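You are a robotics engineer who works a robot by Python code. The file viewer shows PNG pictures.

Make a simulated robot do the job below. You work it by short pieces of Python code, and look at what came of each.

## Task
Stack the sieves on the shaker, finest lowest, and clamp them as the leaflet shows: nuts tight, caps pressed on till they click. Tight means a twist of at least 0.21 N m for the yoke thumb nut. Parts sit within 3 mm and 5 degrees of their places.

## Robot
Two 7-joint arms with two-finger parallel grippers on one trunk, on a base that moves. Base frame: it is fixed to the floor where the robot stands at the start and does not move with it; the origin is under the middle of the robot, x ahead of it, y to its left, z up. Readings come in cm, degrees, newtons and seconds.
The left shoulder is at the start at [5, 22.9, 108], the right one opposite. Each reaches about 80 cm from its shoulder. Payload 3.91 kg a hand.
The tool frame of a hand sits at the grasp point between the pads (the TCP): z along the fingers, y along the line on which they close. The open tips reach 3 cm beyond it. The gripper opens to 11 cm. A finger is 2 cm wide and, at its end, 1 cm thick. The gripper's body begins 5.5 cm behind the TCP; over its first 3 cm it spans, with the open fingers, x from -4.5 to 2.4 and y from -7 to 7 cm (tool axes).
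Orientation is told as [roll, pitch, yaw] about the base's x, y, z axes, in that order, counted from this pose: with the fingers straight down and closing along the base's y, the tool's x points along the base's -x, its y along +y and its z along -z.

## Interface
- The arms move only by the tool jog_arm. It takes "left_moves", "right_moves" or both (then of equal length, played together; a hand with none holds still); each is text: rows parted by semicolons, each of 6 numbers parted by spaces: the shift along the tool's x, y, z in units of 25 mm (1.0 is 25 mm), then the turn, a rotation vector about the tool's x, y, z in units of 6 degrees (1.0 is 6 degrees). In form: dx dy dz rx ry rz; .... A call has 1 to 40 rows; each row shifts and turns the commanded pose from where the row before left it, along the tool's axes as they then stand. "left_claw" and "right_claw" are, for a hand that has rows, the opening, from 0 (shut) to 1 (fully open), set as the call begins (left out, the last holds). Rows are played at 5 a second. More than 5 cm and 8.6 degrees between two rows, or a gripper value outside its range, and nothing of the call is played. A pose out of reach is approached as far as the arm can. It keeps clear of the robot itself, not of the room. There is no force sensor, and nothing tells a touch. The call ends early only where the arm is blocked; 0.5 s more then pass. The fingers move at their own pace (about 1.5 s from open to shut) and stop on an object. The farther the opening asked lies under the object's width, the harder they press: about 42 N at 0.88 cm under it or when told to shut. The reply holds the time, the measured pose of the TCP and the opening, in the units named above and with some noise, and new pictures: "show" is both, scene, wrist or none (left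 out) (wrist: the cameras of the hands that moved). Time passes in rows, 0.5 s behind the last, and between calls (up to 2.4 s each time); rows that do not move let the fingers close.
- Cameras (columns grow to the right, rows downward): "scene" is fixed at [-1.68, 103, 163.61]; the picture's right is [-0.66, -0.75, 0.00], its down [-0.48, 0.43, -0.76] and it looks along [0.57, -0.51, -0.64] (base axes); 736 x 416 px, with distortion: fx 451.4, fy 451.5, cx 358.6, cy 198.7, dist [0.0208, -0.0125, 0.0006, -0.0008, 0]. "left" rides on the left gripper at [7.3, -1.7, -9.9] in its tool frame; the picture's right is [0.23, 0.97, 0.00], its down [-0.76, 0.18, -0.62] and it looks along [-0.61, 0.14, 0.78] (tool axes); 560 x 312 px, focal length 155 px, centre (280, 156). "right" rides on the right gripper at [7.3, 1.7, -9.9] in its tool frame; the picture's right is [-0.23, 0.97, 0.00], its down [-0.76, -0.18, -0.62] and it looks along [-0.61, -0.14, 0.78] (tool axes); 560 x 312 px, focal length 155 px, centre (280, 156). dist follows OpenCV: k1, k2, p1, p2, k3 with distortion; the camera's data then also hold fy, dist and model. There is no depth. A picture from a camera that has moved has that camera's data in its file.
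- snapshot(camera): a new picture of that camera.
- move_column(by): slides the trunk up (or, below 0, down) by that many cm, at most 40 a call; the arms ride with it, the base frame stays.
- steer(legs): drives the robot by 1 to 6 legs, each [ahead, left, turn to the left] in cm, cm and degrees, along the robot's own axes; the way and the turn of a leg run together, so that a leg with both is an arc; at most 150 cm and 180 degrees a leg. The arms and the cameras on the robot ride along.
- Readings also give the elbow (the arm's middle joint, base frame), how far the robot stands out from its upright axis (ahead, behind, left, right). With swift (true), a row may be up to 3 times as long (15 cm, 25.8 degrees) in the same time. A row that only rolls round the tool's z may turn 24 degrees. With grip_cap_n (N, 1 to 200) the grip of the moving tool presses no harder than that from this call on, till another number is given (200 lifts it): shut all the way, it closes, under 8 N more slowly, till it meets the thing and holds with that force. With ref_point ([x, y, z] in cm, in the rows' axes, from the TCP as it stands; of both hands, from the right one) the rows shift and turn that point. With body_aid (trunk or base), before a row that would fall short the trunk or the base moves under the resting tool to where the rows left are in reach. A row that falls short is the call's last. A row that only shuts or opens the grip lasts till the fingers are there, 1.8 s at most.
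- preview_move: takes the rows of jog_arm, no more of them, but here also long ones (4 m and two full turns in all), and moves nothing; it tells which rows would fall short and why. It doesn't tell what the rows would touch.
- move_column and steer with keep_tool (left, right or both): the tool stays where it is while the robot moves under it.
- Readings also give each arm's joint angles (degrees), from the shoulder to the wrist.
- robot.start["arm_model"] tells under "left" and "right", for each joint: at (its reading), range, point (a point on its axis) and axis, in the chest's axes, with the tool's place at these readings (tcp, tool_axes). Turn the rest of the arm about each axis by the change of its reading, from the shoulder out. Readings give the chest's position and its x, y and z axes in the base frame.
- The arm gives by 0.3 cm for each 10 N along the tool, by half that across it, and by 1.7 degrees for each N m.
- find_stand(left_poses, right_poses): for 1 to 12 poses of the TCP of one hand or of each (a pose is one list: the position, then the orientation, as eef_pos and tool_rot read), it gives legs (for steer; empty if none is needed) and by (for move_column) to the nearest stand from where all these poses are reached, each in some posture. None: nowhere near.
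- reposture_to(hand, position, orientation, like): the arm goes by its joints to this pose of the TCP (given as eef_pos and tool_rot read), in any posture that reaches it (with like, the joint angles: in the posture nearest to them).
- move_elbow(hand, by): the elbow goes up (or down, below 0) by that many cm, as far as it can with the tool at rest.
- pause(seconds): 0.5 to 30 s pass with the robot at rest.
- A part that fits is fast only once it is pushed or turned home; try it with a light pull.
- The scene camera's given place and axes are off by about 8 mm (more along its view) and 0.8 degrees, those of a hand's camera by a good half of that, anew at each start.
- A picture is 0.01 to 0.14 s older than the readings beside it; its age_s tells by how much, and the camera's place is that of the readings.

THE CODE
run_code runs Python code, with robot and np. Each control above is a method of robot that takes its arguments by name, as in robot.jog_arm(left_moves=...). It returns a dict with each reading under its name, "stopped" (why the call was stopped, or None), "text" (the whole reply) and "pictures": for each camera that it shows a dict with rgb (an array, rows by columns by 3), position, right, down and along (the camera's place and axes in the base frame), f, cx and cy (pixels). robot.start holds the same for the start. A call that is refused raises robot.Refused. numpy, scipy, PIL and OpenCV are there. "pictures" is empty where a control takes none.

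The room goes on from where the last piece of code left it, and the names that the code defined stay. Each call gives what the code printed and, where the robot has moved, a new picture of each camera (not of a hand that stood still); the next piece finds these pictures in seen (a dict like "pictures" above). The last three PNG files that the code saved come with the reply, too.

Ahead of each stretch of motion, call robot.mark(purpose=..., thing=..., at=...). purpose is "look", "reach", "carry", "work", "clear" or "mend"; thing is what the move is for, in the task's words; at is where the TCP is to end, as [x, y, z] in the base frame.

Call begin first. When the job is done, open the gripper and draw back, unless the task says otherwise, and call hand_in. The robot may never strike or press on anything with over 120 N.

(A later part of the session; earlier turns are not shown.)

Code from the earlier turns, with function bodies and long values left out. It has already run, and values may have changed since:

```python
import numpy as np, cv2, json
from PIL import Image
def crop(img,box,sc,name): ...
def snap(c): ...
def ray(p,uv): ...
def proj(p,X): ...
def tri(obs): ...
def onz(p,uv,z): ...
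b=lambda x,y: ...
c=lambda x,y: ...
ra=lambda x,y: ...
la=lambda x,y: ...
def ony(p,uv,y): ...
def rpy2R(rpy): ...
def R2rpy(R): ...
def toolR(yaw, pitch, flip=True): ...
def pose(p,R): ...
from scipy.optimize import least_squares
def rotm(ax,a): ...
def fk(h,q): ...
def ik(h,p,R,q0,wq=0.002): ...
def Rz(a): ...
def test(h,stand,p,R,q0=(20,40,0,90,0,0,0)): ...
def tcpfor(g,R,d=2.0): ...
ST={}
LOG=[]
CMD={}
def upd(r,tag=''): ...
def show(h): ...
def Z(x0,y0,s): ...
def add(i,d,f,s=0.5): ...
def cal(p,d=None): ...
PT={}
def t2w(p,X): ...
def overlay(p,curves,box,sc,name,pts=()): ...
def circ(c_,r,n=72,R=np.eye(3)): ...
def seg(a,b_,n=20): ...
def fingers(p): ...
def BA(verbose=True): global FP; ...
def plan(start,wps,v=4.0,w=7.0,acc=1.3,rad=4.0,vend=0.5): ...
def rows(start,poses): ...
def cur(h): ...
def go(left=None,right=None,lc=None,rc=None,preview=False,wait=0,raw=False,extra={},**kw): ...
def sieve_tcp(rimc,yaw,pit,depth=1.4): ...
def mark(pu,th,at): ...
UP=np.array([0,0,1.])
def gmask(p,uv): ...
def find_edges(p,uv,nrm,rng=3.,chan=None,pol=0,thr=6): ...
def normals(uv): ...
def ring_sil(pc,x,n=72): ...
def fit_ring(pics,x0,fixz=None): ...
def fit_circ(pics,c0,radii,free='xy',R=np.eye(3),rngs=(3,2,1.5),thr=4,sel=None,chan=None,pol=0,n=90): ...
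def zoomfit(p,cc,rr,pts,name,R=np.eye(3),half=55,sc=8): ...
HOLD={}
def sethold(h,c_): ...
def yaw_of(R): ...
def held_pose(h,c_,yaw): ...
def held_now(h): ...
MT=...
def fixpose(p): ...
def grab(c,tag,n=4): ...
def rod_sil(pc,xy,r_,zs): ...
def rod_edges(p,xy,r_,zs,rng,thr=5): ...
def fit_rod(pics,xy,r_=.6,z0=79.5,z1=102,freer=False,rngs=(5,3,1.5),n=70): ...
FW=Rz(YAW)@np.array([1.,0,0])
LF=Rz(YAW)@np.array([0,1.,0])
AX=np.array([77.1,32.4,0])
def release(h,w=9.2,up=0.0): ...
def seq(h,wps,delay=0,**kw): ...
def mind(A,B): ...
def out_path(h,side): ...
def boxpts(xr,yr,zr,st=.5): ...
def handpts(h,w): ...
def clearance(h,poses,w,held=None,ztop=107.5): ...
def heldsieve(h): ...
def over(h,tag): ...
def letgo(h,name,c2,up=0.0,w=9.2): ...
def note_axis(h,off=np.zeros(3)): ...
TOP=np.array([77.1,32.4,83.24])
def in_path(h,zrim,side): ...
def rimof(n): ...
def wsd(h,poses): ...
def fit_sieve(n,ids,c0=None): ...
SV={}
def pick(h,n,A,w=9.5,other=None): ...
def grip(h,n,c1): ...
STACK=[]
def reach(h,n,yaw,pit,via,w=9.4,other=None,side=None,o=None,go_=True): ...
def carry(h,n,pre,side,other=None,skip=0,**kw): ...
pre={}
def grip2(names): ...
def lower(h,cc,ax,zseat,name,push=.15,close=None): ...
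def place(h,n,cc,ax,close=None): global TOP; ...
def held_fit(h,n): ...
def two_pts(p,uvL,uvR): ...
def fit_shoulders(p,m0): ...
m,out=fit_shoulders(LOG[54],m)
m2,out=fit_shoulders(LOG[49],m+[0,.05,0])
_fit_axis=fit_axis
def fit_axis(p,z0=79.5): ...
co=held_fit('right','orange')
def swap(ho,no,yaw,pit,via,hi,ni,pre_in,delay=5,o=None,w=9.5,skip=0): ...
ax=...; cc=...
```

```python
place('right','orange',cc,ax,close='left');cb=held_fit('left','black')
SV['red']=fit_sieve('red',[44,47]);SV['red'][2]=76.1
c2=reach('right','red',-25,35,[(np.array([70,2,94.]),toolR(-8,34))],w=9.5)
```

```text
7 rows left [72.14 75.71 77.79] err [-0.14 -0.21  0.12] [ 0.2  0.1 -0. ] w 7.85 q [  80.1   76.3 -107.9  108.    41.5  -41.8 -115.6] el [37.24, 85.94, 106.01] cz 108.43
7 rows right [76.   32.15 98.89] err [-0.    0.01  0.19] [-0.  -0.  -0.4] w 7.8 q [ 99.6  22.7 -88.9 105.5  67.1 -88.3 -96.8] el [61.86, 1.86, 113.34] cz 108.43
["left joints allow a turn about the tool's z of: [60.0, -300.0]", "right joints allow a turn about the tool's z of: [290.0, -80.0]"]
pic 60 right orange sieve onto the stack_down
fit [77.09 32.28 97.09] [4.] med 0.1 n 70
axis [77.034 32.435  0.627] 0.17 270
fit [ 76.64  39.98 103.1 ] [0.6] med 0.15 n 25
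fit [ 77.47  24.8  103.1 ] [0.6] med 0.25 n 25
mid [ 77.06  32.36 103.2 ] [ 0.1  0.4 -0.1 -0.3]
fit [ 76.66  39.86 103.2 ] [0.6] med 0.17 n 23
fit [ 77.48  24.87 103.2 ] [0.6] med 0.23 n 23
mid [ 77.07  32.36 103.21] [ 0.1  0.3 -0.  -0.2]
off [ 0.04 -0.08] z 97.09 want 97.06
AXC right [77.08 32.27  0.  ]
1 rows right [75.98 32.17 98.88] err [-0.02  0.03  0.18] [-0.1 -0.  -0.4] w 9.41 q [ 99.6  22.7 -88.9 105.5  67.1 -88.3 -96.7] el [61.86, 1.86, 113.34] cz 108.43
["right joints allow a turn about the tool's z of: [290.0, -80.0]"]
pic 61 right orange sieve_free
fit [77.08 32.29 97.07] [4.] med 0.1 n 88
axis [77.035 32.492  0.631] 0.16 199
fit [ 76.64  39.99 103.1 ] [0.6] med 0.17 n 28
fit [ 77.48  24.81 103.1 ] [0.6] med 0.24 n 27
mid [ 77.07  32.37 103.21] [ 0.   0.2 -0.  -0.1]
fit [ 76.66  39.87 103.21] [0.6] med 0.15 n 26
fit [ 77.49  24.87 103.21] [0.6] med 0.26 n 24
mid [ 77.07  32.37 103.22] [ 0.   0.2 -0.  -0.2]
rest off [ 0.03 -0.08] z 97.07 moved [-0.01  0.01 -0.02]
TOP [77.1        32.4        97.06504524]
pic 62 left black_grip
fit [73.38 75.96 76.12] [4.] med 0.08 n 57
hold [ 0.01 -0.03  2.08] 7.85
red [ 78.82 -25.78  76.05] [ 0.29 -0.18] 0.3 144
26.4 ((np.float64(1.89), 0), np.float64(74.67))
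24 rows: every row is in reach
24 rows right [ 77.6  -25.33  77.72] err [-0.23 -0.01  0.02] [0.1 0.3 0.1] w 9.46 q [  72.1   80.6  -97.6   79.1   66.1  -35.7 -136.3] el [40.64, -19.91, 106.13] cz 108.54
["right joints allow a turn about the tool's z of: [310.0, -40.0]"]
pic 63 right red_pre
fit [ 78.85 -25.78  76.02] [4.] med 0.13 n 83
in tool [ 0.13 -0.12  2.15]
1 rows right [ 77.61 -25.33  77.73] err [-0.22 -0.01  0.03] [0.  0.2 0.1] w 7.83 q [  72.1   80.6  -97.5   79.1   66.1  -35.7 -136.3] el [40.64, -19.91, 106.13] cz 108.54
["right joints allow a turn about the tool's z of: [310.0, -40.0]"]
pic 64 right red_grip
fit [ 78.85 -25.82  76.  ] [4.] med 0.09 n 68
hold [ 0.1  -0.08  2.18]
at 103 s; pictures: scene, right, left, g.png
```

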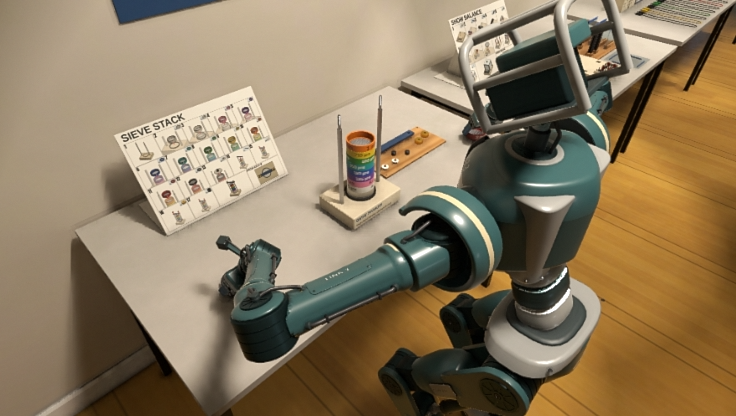

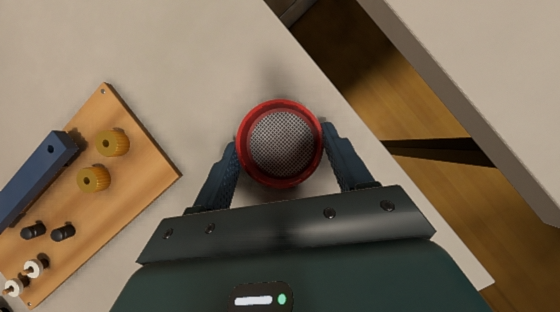

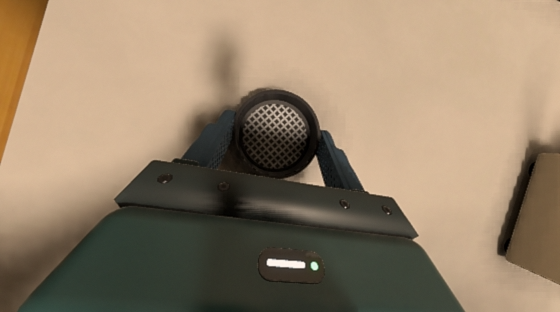

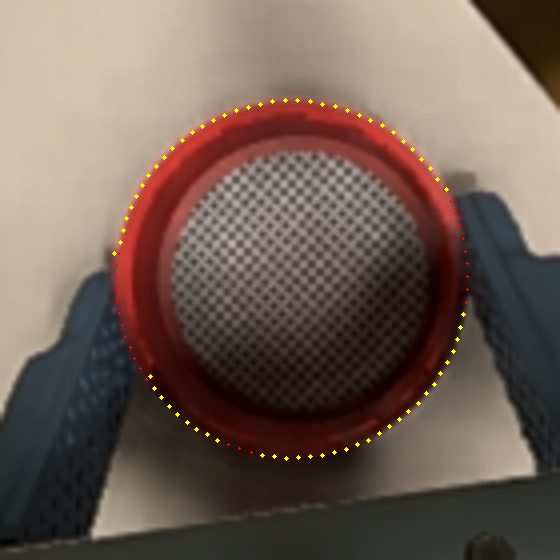

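```python
W=seq('left',[held_pose('left',cb+6*UP,10),held_pose('left',[72,60,96],4)],rad=4,v=3,delay=8)
cc,ax=carry('right','red',[held_pose('right',c2+6*UP,-25),held_pose('right',[71,2,94],-6)],-1,other=dict(left=W))
place('right','red',cc,ax)
pL=grab('left','stack_sideL');crop(pL['rgb'],(330,60,560,260),5,'b.png')
```

```text
26.2 ((np.float64(1.16), 23), np.float64(74.24))
24 rows: every row is in reach
24 rows left [70.8  59.83 97.81] err [ 0.06 -0.05  0.15] [-0.2 -0.  -0.1] w 7.85 q [ 102.7   65.2  -94.1  128.6   65.   -76.7 -112.5] el [42.99, 84.08, 111.6] cz 108.15
24 rows right [ 75.74  32.2  102.26] err [-0.01  0.09  0.07] [-0.1  0.1 -0.1] w 7.82 q [102.3  22.5 -85.9 105.5  68.7 -91.1 -98.1] el [61.68, 1.96, 114.67] cz 108.15
["left joints allow a turn about the tool's z of: [60.0, -290.0]", "right joints allow a turn about the tool's z of: [280.0, -80.0]"]
pic 65 right red_over
pred [ 77.07  32.35 100.53]
fit [ 77.1   32.36 100.49] [4.] med 0.06 n 71
axis [77.082 32.323  0.624] 0.13 185
fit [ 76.67  39.98 103.1 ] [0.6] med 0.11 n 28
fit [ 77.51  24.8  103.1 ] [0.6] med 0.22 n 24
mid [ 77.08  32.37 103.25] [ 0.   0.2 -0.  -0.1]
fit [ 76.68  39.86 103.25] [0.6] med 0.15 n 28
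fit [ 77.49  24.86 103.25] [0.6] med 0.21 n 22
mid [ 77.08  32.36 103.27] [ 0.1  0.3 -0.  -0.2]
4 rows right [ 75.92  32.12 100.76] err [0.19 0.   0.15] [-0.   0.1 -0.1] w 7.82 q [100.8  22.9 -86.9 106.5  66.9 -90.2 -97. ] el [61.92, 1.93, 113.63] cz 108.15
["right joints allow a turn about the tool's z of: [280.0, -80.0]"]
pic 66 right red sieve onto the stack_down
fit [77.24 32.28 98.97] [4.] med 0.07 n 71
axis [77.265 32.293  0.625] 0.14 230
fit [ 76.87  39.97 103.1 ] [0.6] med 0.13 n 28
fit [ 77.72  24.84 103.1 ] [0.6] med 0.22 n 26
mid [ 77.29  32.38 103.2 ] [ 0.   0.1 -0.  -0. ]
fit [ 76.87  39.88 103.2 ] [0.6] med 0.13 n 28
fit [ 77.71  24.89 103.2 ] [0.6] med 0.25 n 26
mid [ 77.29  32.38 103.2 ] [ 0.   0.1 -0.  -0. ]
off [-0.04 -0.1 ] z 98.97 want 99.06
AXC right [77.06 32.27  0.  ]
1 rows right [ 75.78  32.14 100.69] err [0.05 0.02 0.08] [-0.   0.1  0.1] w 9.41 q [100.7  22.9 -87.  106.5  66.9 -90.1 -97. ] el [61.92, 1.93, 113.63] cz 108.15
["right joints allow a turn about the tool's z of: [280.0, -80.0]"]
pic 67 right red sieve_free
fit [77.11 32.3  99.04] [4.] med 0.07 n 87
axis [77.118 32.381  0.63 ] 0.17 150
fit [ 76.7   40.06 103.1 ] [0.6] med 0.12 n 28
fit [ 77.59  24.83 103.1 ] [0.6] med 0.2 n 26
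mid [ 77.14  32.41 103.26] [-0.  -0.2  0.   0.2]
fit [ 76.71  39.91 103.26] [0.6] med 0.15 n 28
fit [ 77.58  24.91 103.26] [0.6] med 0.25 n 24
mid [ 77.15  32.41 103.27] [-0.  -0.2  0.   0.2]
rest off [-0.02 -0.11] z 99.04 moved [-0.13  0.02  0.07]
TOP [77.1        32.4        99.05069776]
pic 68 left stack_sideL
at 110 s; pictures: scene, right, left, a.png, b.png
```

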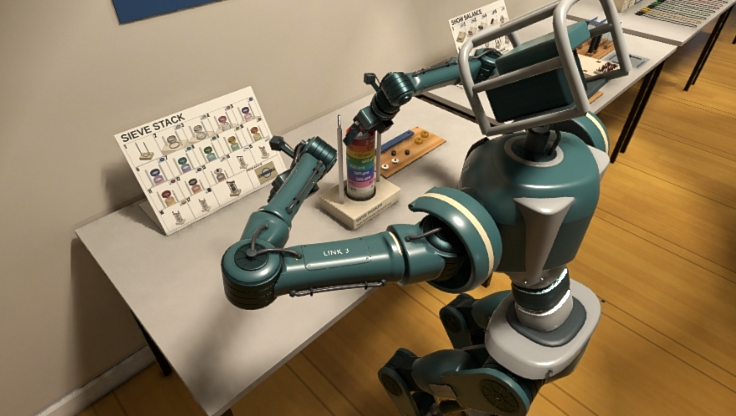

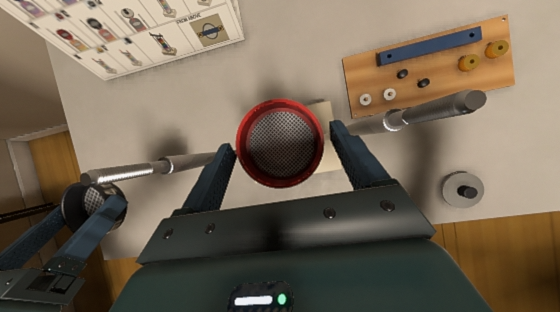

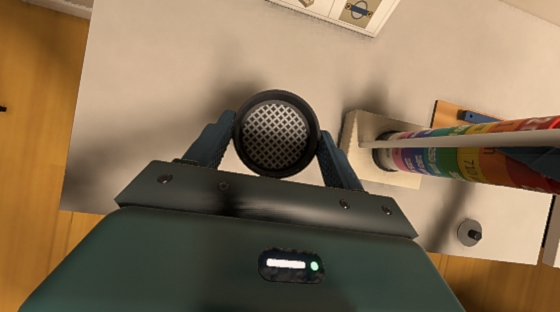

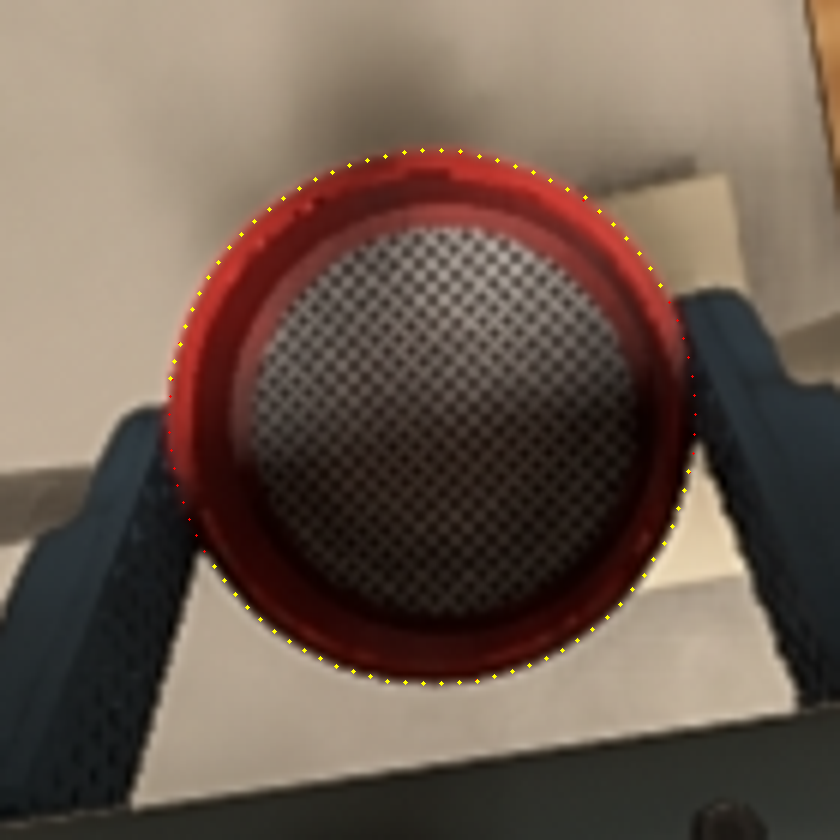

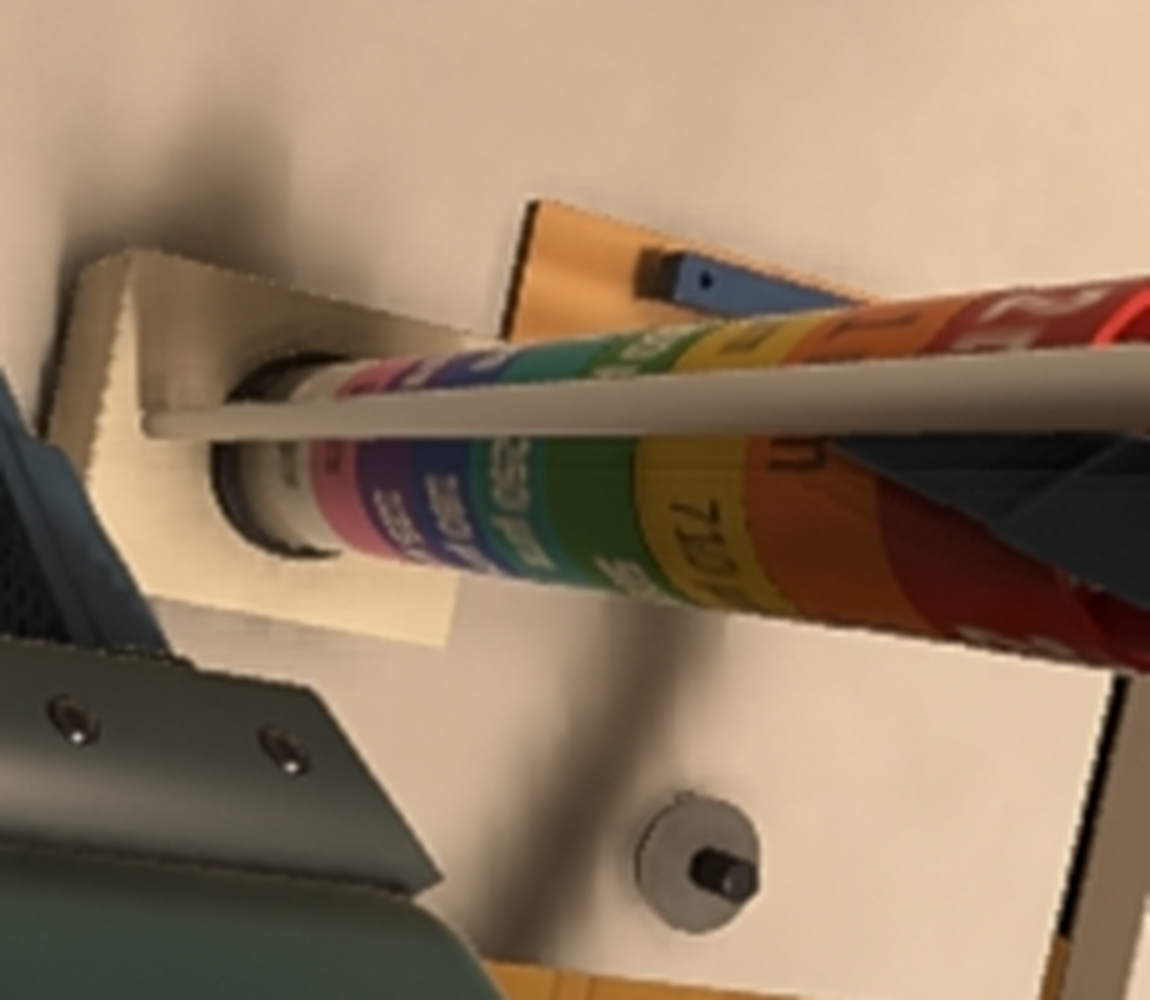

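```python
print(PT['knob'])
cl,rr,pts=fit_circ([LOG[i] for i in(3,8,51,67,5,57)],[PT['knob'][0],PT['knob'][1],74.4],[4.0],'xyzr',rngs=(4,2,1.5))
ims=[]
for i in(3,8,57,51):
    p=LOG[i];u,v=proj(cal(p),cl)[0].astype(int);x0=min(max(u-55,0),450);y0=max(v-55,0)
    ims.append(overlay(p,[circ(cl,4.0),circ(cl,1.1,30),circ(cl+1.9*UP,1.1,30)],(x0,y0,x0+110,y0+110),6,None))
Image.fromarray(np.vstack([np.hstack(ims[:2]),np.hstack(ims[2:])])).save('a.png')
```

```text
[61.62333346 -3.67959017 76.09080903]
fit [61.69 -3.79 74.34] [4.189] med 0.3 n 311
at 110 s; pictures: a.png
```

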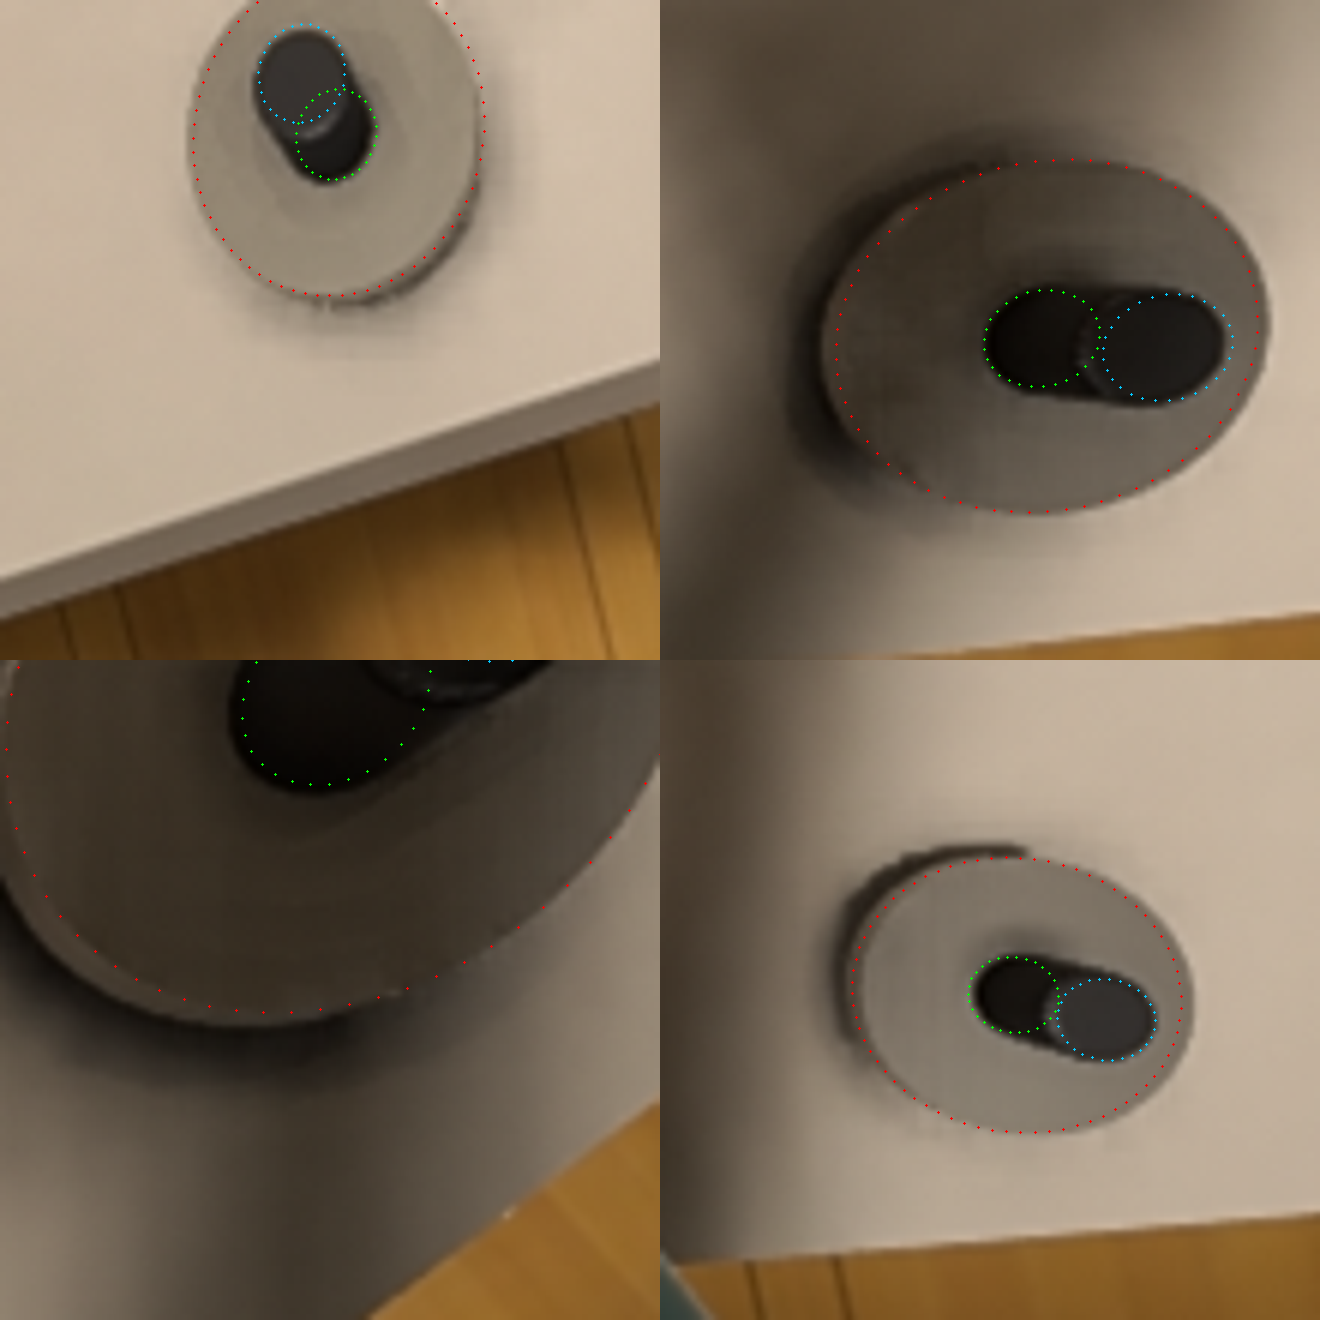

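```python
LID=np.array([61.67,-3.77,76.1])
gp,gR=sieve_tcp(LID,10,35,depth=1.15)
A=seq('right',out_path('right',-1)+[(np.array([65.5,3,92.]),toolR(8,35)),(gp+3.5*UP,gR)],rad=3,vend=.4,acc=1.1)
B=seq('left',in_path('left',TOP[2]+3.4,1),delay=6,rad=3.5,v=3.2)
cA,cB=clearance('right',A[2:],9.4),clearance('left',B,8,heldsieve('left'));print(wsd('right',A).min(),wsd('left',B).min(),cA,cB,mind(A,B))
assert cA[0][0]>.6 and cB[0][0]>.8 and mind(A,B)>20
for p_,R_ in B:
    c_=p_+R_@HOLD['left']['o'];assert c_[2]-2.6>TOP[2]+.5 or np.linalg.norm(c_[:2]-AX[:2])>9.5,c_
r=go(right=A+[(gp,gR)],left=B,raw=True,preview=True);assert 'every row' in r['text']
mark('carry','black sieve onto the stack (other hand to the lid)',B[-1][0])
go(right=A,left=B,raw=True)
cc,ax=over('left','black_over')
p=grab('right','lid_hover');cl,rr,pts=fit_circ([p],[LID[0],LID[1],74.45],[4.0],'xyz');zoomfit(p,cl,rr,pts,'b.png',half=55,sc=7);
```

```text
23.4 29.3 ((np.float64(1.93), 0), np.float64(78.42)) ((np.float64(1.26), 20), np.float64(93.38)) 28.42839777588941
21 rows: every row is in reach
21 rows left [ 75.94  32.25 104.19] err [0.08 0.02 0.08] [-0.   0.1 -0.1] w 7.85 q [108.8  10.  -90.4  95.8  72.  -88.1 -94. ] el [58.71, 60.85, 118.12] cz 108.3
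21 rows right [60.46 -3.91 81.58] err [-0.13  0.05  0.13] [ 0.1 -0.1 -0. ] w 9.41 q [  76.5  108.  -107.   136.7   46.   -36.9 -138.9] el [26.46, -20.33, 109.35] cz 108.3
["left joints allow a turn about the tool's z of: [80.0, -280.0]", "right joints allow a turn about the tool's z of: [350.0, -160.0]"]
pic 69 left black_over
pred [ 77.2   32.35 102.53]
fit [ 77.19  32.31 102.5 ] [4.] med 0.06 n 57
axis [77.235 32.343  0.613] 0.09 71
fit [ 76.84  39.96 103.1 ] [0.6] med 0.15 n 27
fit [ 77.73  24.74 103.1 ] [0.6] med 0.19 n 28
mid [ 77.26  32.37 103.32] [ 0.  -0.1 -0.   0.2]
fit [ 76.82  39.87 103.32] [0.6] med 0.16 n 26
fit [ 77.7   24.88 103.32] [0.6] med 0.18 n 28
mid [ 77.26  32.38 103.33] [ 0.  -0.2 -0.   0.2]
pic 70 right lid_hover
fit [61.66 -3.71 74.6 ] [4.] med 0.09 n 85
at 115 s; pictures: scene, right, left, a.png, b.png
```

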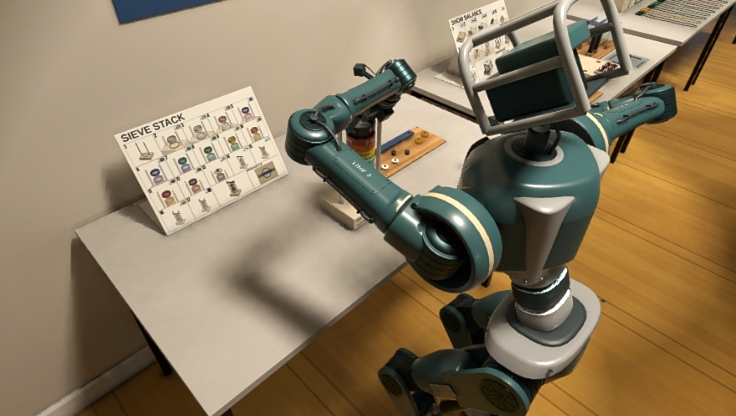

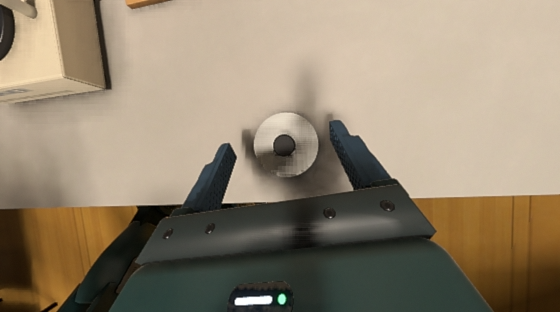

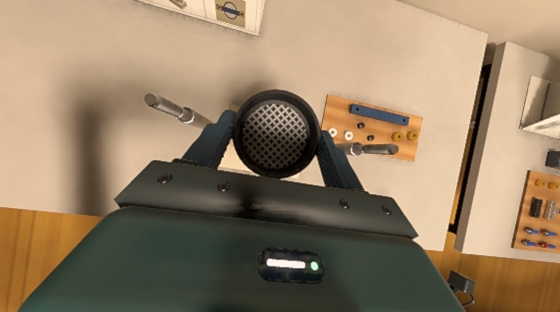

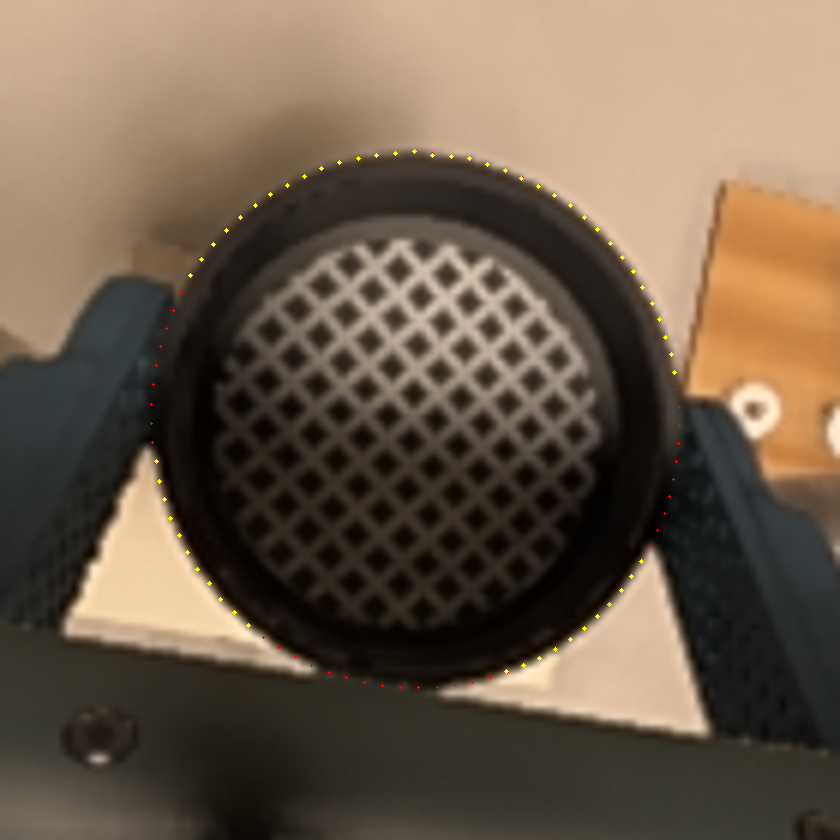

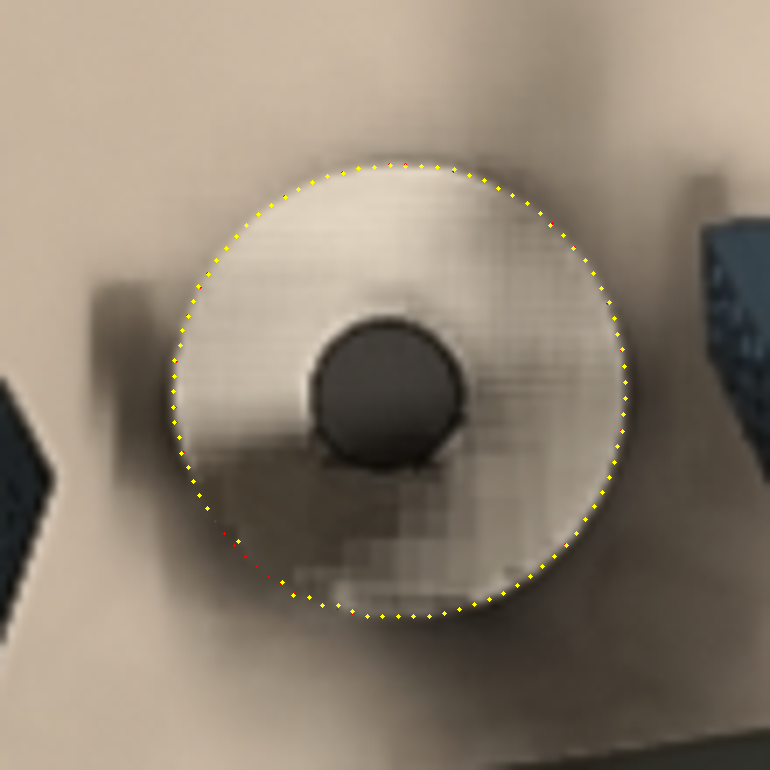

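```python
zs=TOP[2]+1.99;d=ax-cc;d[2]=0;p0,R_=CMD['left'];dz=cc[2]-zs+.15
A=seq('left',[(p0+d-.45*UP,R_),(p0+d-dz*UP,R_)],v=.8,acc=.6,vend=.2,rad=.3)
gp,gR=sieve_tcp([cl[0],cl[1],76.1],10,35,depth=1.15);B=seq('right',[(gp,gR)],v=1.2,acc=.7,vend=.3)
mark('carry','black sieve onto the stack (other hand to the lid knob)',A[-1][0])
go(left=A,right=B,rc=4.4,raw=True)
p=grab('left','black_down');c2,rr,pts=fit_circ([p],held_now('left')[0],[4.0],'xyz');a2=fit_axis(p,z0=90);print('off',(c2-a2)[:2].round(2),c2[2],zs)
assert abs(c2[2]-zs)<.28
note_axis('left')
mark('clear','black sieve (other hand grips the lid)',CMD['left'][0])
go(left=[],right=[],lc=9.4,rc=0,extra=dict(grip_cap_n=20))
p=grab('left','black_free');c3,rr,pts=fit_circ([p],c2,[4.0],'xyz');a3=fit_axis(p,z0=90);print('rest',(c3-a3).round(2));TOP=np.r_[AX[:2],.7*zs+.3*c3[2]];STACK.append(('black',(c3-a3).round(2)))
p=grab('right','lid_grip');cl2,rr,pts=fit_circ([p],cl,[4.0],'xyz');sethold('right',cl2);print(HOLD['right']['o']);zoomfit(p,cl2,rr,pts,'b.png',half=55,sc=7);
```

```text
5 rows left [ 75.9   32.16 102.77] err [-0.01 -0.14  0.28] [ 0.1  0.1 -0.1] w 7.85 q [107.5  10.1 -91.6  96.7  70.4 -87.3 -92.9] el [59.04, 61.18, 117.57] cz 108.3
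5 rows right [60.56 -3.79 78.14] err [-0.02  0.11  0.19] [-0.1  0.1  0. ] w 6.59 q [  75.8  103.7 -113.8  133.4   34.4  -33.5 -129.9] el [28.4, -20.52, 108.84] cz 108.3
["left joints allow a turn about the tool's z of: [80.0, -280.0]", "right joints allow a turn about the tool's z of: [320.0, -50.0]"]
pic 71 left black_down
fit [ 77.14  32.24 101.06] [4.] med 0.07 n 57
axis [77.141 32.268  0.616] 0.09 102
fit [ 76.76  39.89 103.1 ] [0.6] med 0.17 n 27
fit [ 77.65  24.58 103.1 ] [0.6] med 0.15 n 28
mid [ 77.17  32.26 103.36] [ 0.  -0.1 -0.   0.2]
fit [ 76.73  39.76 103.36] [0.6] med 0.11 n 27
fit [ 77.61  24.76 103.36] [0.6] med 0.09 n 28
mid [ 77.17  32.27 103.37] [ 0.  -0.2 -0.   0.2]
off [-0.02 -0.03] 101.06007912100219 101.04069775975249
AXC left [77.17 32.4   0.  ]
1 rows left [ 75.98  32.22 102.63] err [ 0.07 -0.08  0.14] [0.2 0.1 0.5] w 9.38 q [107.4   9.9 -91.7  96.6  70.3 -87.5 -92.4] el [58.76, 61.38, 117.53] cz 108.3
1 rows right [60.43 -3.92 78.09] err [-0.15 -0.02  0.14] [-0.1 -0.   0. ] w 2.49 q [  75.7  103.8 -113.8  133.4   34.4  -33.3 -130. ] el [28.36, -20.49, 108.94] cz 108.3
["left joints allow a turn about the tool's z of: [80.0, -280.0]", "right joints allow a turn about the tool's z of: [320.0, -50.0]"]
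pic 72 left black_free
fit [ 77.25  32.3  101.05] [4.] med 0.07 n 74
axis [77.235 32.335  0.618] 0.15 80
fit [ 76.84  39.94 103.1 ] [0.6] med 0.18 n 28
fit [ 77.75  24.67 103.1 ] [0.6] med 0.2 n 28
mid [ 77.26  32.33 103.33] [ 0.  -0.2 -0.1  0.3]
fit [ 76.83  39.83 103.33] [0.6] med 0.17 n 28
fit [ 77.72  24.83 103.33] [0.6] med 0.19 n 28
mid [ 77.27  32.33 103.34] [ 0.  -0.2 -0.1  0.3]
rest [-0.0000e+00 -3.0000e-02  1.0105e+02]
pic 73 right lid_grip
fit [61.64 -3.64 74.54] [4.] med 0.06 n 59
[-1.0238966  -0.06801566  3.61970656]
at 119 s; pictures: scene, right, left, b.png
```

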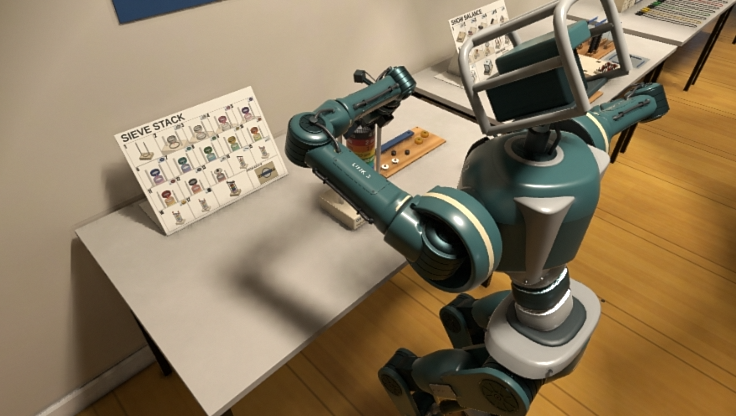

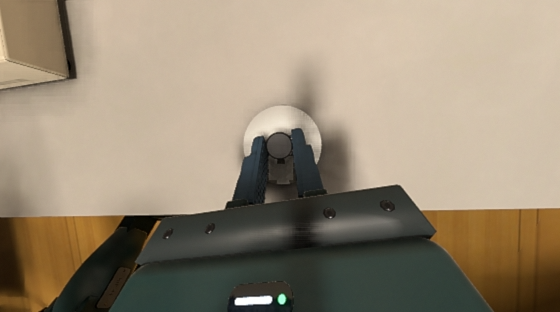

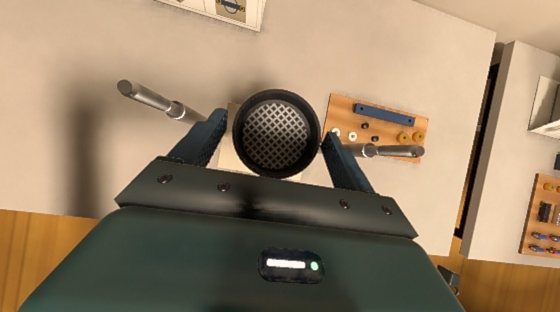

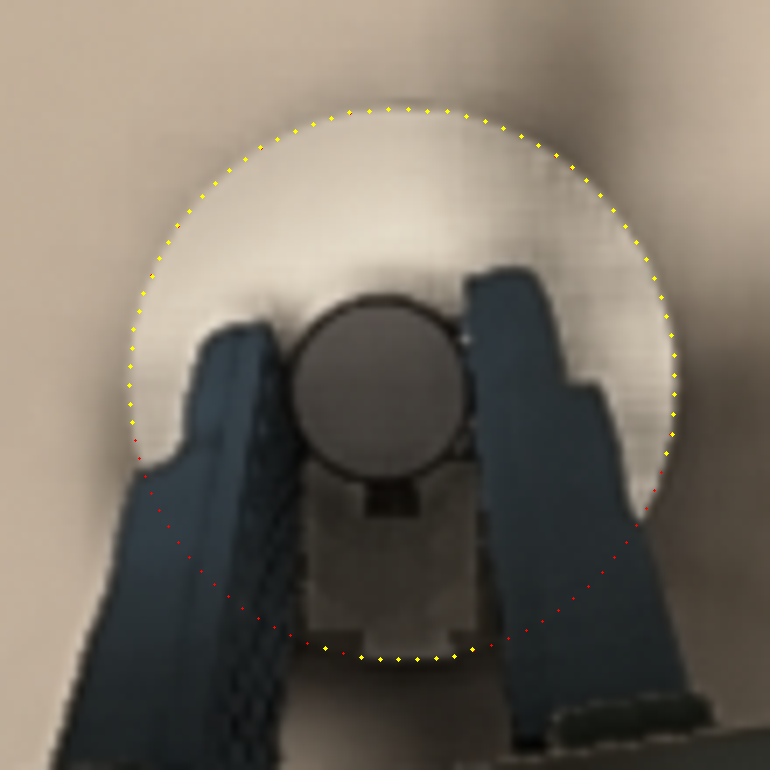

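```python
def fakecam(h,p,R,w):
    t,M=MT[h];q=dict(cam=h,tp=np.array(p),tR=R,w=w,f=154.6,cx=280.,cy=156.,position=p+R@t,rgb=np.zeros((312,560,3),np.uint8));q['right'],q['down'],q['along']=(R@M).T;return q
SL,SR=AX+7.5*LF,AX-7.5*LF
stand2=(33.5,27,3.2,114.3)
Rp=toolR(-24,80);pp=np.array([68,60,110.])-Rp@MT['left'][0];print(pp)
q=fakecam('left',pp,Rp,9.4);uv=proj(q,[SL+103*UP,SL+109*UP,SR+103*UP,SR+109*UP]);print(uv.round(),gmask(q,uv))
print('left park',test('left',stand2,pp,Rp,ST['left']['q']))
for n,p_,yw in[('yoke',(93,2.3,78),93),('yoke-',(93,2.3,78),-87),('wash',(84.5,14.7,78),3),('nut2',(90.2,-10.8,78),3),('yokeOn',(77.1,32.4,112),93),('yokeOn-',(77.1,32.4,112),-87),('studL',(76.7,39.9,112),3),('studL',(76.7,39.9,112),90),('studR',(77.5,24.9,112),3),('studR',(77.5,24.9,107),-90)]:
    print(n,yw,*test('right',stand2,np.array(p_),toolR(yw,0),(90,40,-90,80,80,-80,np.clip(-120-yw,-165,165))))
```

```text
[ 75.05155464  54.98861756 101.08193837]
[[397. 114.]
 [450.  56.]
 [450. 108.]
 [497.  67.]] [ True  True  True  True]
left park (array([ 23.,  93., -49., 137., -39., -22., -64.]), np.float64(0.0), 7, array([ 37.,  81., 115.]))
yoke 93 [  99.   30. -147.   93.   58.  -33. -172.] 15.05 0 [ 68.  -8. 117.]
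yoke- -87 [ 68.  32. -81.  55.  77. -77. -67.] 0.0 38 [ 66.  -9. 104.]
wash 3 [  71.   31.  -93.   81.   75.  -75. -127.] 0.0 40 [ 67.  -8. 105.]
nut2 3 [  68.   47.  -84.   57.   83.  -73. -169.] 0.0 3 [ 62. -16. 106.]
yokeOn 93 [  94.    5.  -64.   93.   94. -115. -172.] 7.09 0 [ 71.   5. 117.]
yokeOn- -87 [117.   7. -95.  79. 116. -94. -18.] 0.0 21 [ 68.   4. 128.]
studL 3 [ 115.   -7.  -92.   64.  114.  -96. -108.] 0.0 16 [ 67.  12. 127.]
studL 90 [  96.   -6.  -66.   80.   90. -112. -172.] 6.43 0 [ 70.  11. 118.]
studR 3 [ 114.   21.  -91.   90.  113.  -97. -109.] 0.0 18 [ 67.  -3. 127.]
studR -90 [113.  21. -98.  94. 111. -89. -16.] 0.0 26 [ 68.  -4. 126.]
at 119 s; pictures: none, as the robot has not moved
```

```python
pp=np.array([61.6,68,104.])-Rp@MT['left'][0]
A=seq('left',out_path('left',1)+[(pp,Rp)],rad=4,w=6)
B=seq('right',[held_pose('right',cl2+3.5*UP+1*FW,10),held_pose('right',[69,5,92],6)]+in_path('right',TOP[2]+1.9,-1),delay=0,rad=3.5,v=3.6)
lidpts=np.vstack([circ([0,0,z],4.0,36) for z in(0,-1.05)])@HOLD['right']['Rs'].T+HOLD['right']['o']
cA,cB=clearance('left',A[2:],9.4),clearance('right',B,2.5,lidpts);print(wsd('left',A).min(),wsd('right',B).min(),cA,cB,mind(A,B))
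for p_,R_ in B:
    c_=p_+R_@HOLD['right']['o'];assert c_[2]-1.05>TOP[2]+.5 or np.linalg.norm(c_[:2]-AX[:2])>9.5,c_
r=go(left=A,right=B,raw=True,preview=True)
```

```text
21.5 24.5 ((np.float64(2.71), 0), np.float64(91.61)) ((np.float64(2.72), 19), np.float64(74.22)) 32.857519389388635
20 rows: left hand would fall short: row 11, 12, 13, 14, 15, 16, 17 (row 11: joint 4 at its end (1 is at the shoulder); short by 0.7 cm and 2.0 degrees; another posture of the arm reaches the last pose; with body_aid the robot looks for a place from which the rows are in reach)
at 119 s; pictures: scene
```

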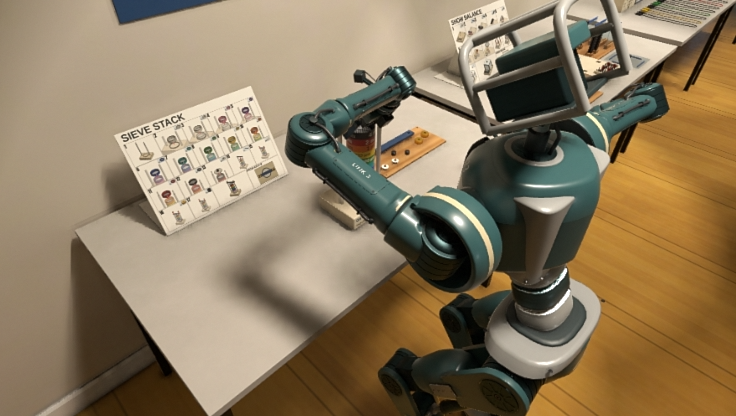

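```python
A=seq('left',out_path('left',1)+[(np.array([71.5,56,100.]),toolR(-6,52)),(pp,Rp)],rad=4,w=6)
cA=clearance('left',A[2:],9.4);print(wsd('left',A).min(),cA,mind(A,B));assert cA[0][0]>1
r=go(left=A,right=B,raw=True,preview=True);assert 'every row' in r['text']
mark('carry','lid onto the top sieve',B[-1][0])
go(left=A,right=B,raw=True)
cc,ax=over('right','lid_over');pL=grab('left','park');crop(pL['rgb'],(380,0,560,200),5,'b.png')
```

```text
25.0 ((np.float64(2.65), 0), np.float64(91.61)) 32.49237620063632
20 rows: every row is in reach
20 rows left [68.49 62.89 95.09] err [-0.16 -0.1   0.01] [-0.   0.2 -0.2] w 9.38 q [  83.2   93.2 -106.1  133.2  -38.   -16.   -64.2] el [28.05, 87.16, 107.58] cz 108.22
20 rows right [ 75.97  32.11 106.67] err [ 0.14 -0.02  0.17] [ 0.1 -0.1 -0.2] w 2.48 q [ 106.6   22.   -83.4  102.4   73.1  -93.2 -100.8] el [61.17, 2.28, 116.96] cz 108.22
["left joints allow a turn about the tool's z of: [110.0, -250.0]", "right joints allow a turn about the tool's z of: [280.0, -70.0]"]
pic 74 right lid_over
pred [ 77.21  32.25 103.12]
fit [ 77.22  32.27 103.02] [4.] med 0.09 n 60
axis [77.152 32.289  0.61 ] 0.09 311
fit [ 76.74  40.   103.1 ] [0.6] med 0.27 n 28
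fit [ 77.69  24.64 103.1 ] [0.6] med 0.23 n 22
mid [ 77.22  32.27 103.49] [-0.1 -0.4  0.1  0.4]
fit [ 76.74  39.76 103.49] [0.6] med 0.26 n 28
fit [ 77.68  24.77 103.49] [0.6] med 0.25 n 20
mid [ 77.22  32.26 103.51] [-0.1 -0.5  0.1  0.4]
pic 75 left park
at 124 s; pictures: scene, right, left, a.png, b.png
```

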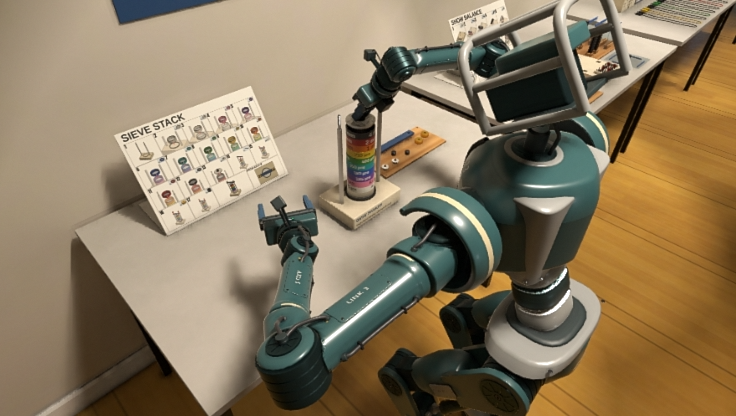

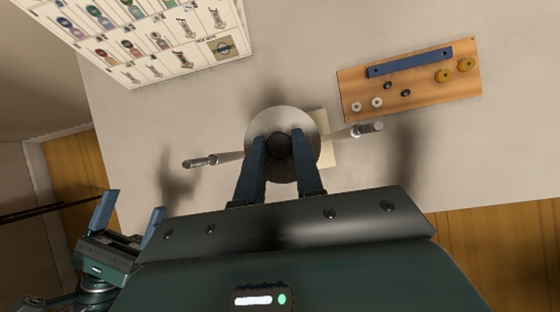

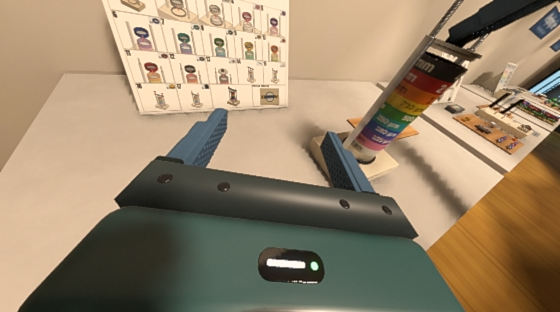

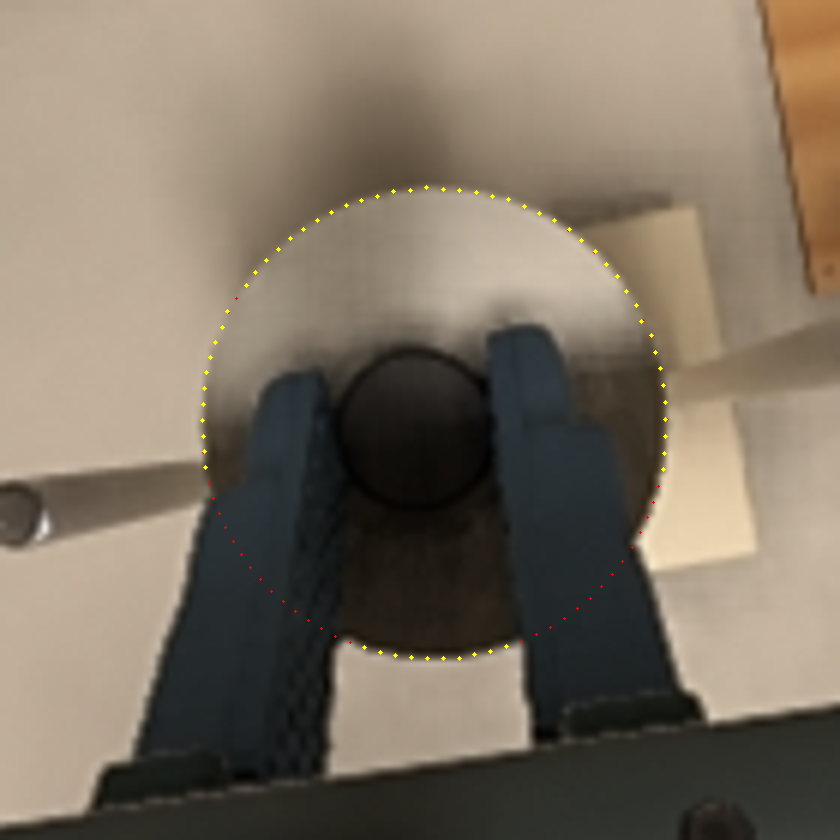

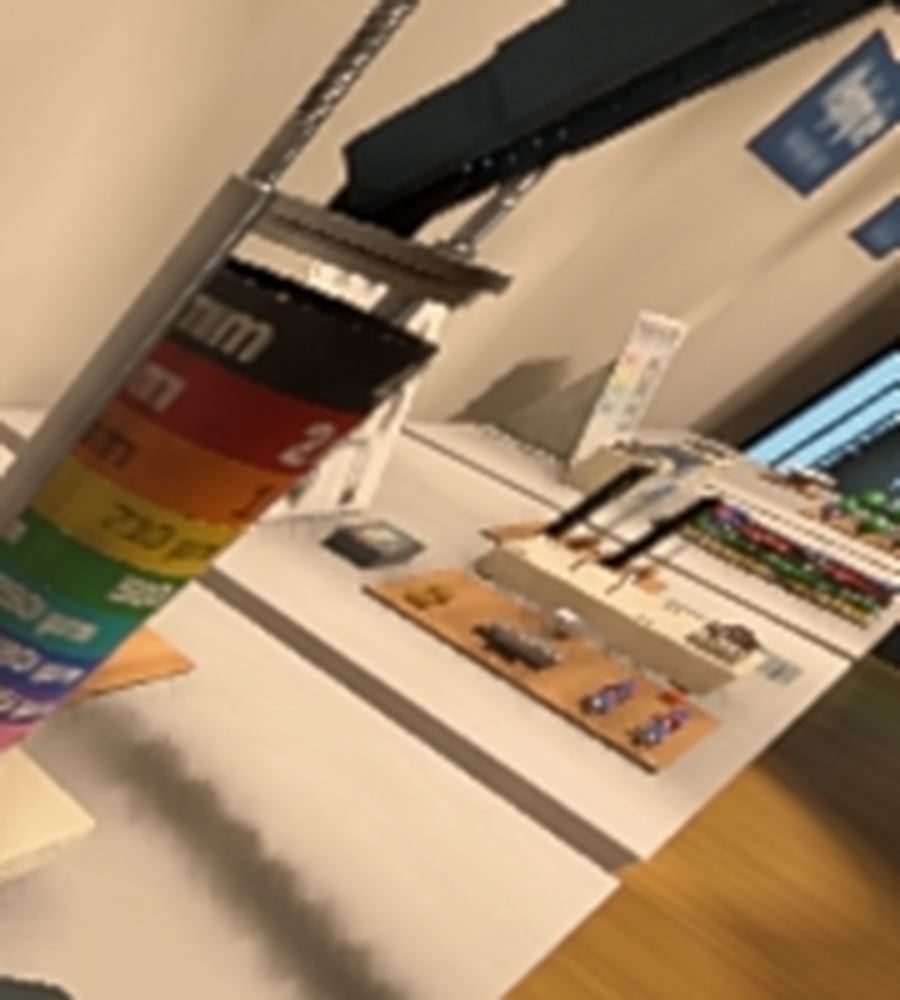

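```python
c2=lower('right',cc,ax,101.52,'lid onto the top sieve',push=.12)
pL=grab('left','lid_down');crop(pL['rgb'],(400,10,500,100),10,'b.png')
```

```text
4 rows right [ 75.83  32.11 105.  ] err [ 0.07 -0.05  0.13] [ 0.1 -0.1 -0.1] w 2.48 q [105.1  22.2 -84.3 103.9  71.5 -92.4 -99.4] el [61.23, 2.17, 116.26] cz 108.22
["right joints allow a turn about the tool's z of: [280.0, -70.0]"]
pic 76 right lid onto the top sieve_down
fit [ 77.09  32.27 101.37] [4.] med 0.1 n 61
axis [77.135 32.368  0.612] 0.1 334
fit [ 76.72  39.93 103.1 ] [0.6] med 0.23 n 28
fit [ 77.57  24.8  103.1 ] [0.6] med 0.29 n 19
mid [ 77.14  32.34 103.25] [ 0.  0. -0. -0.]
fit [ 76.72  39.84 103.25] [0.6] med 0.19 n 28
fit [ 77.63  24.72 103.25] [0.6] med 0.35 n 17
mid [ 77.17  32.26 103.38] [-0.1 -0.3  0.   0.2]
off [-0.07  0.01] z 101.37 want 101.52
pic 77 left lid_down
at 125 s; pictures: scene, right, b.png
```

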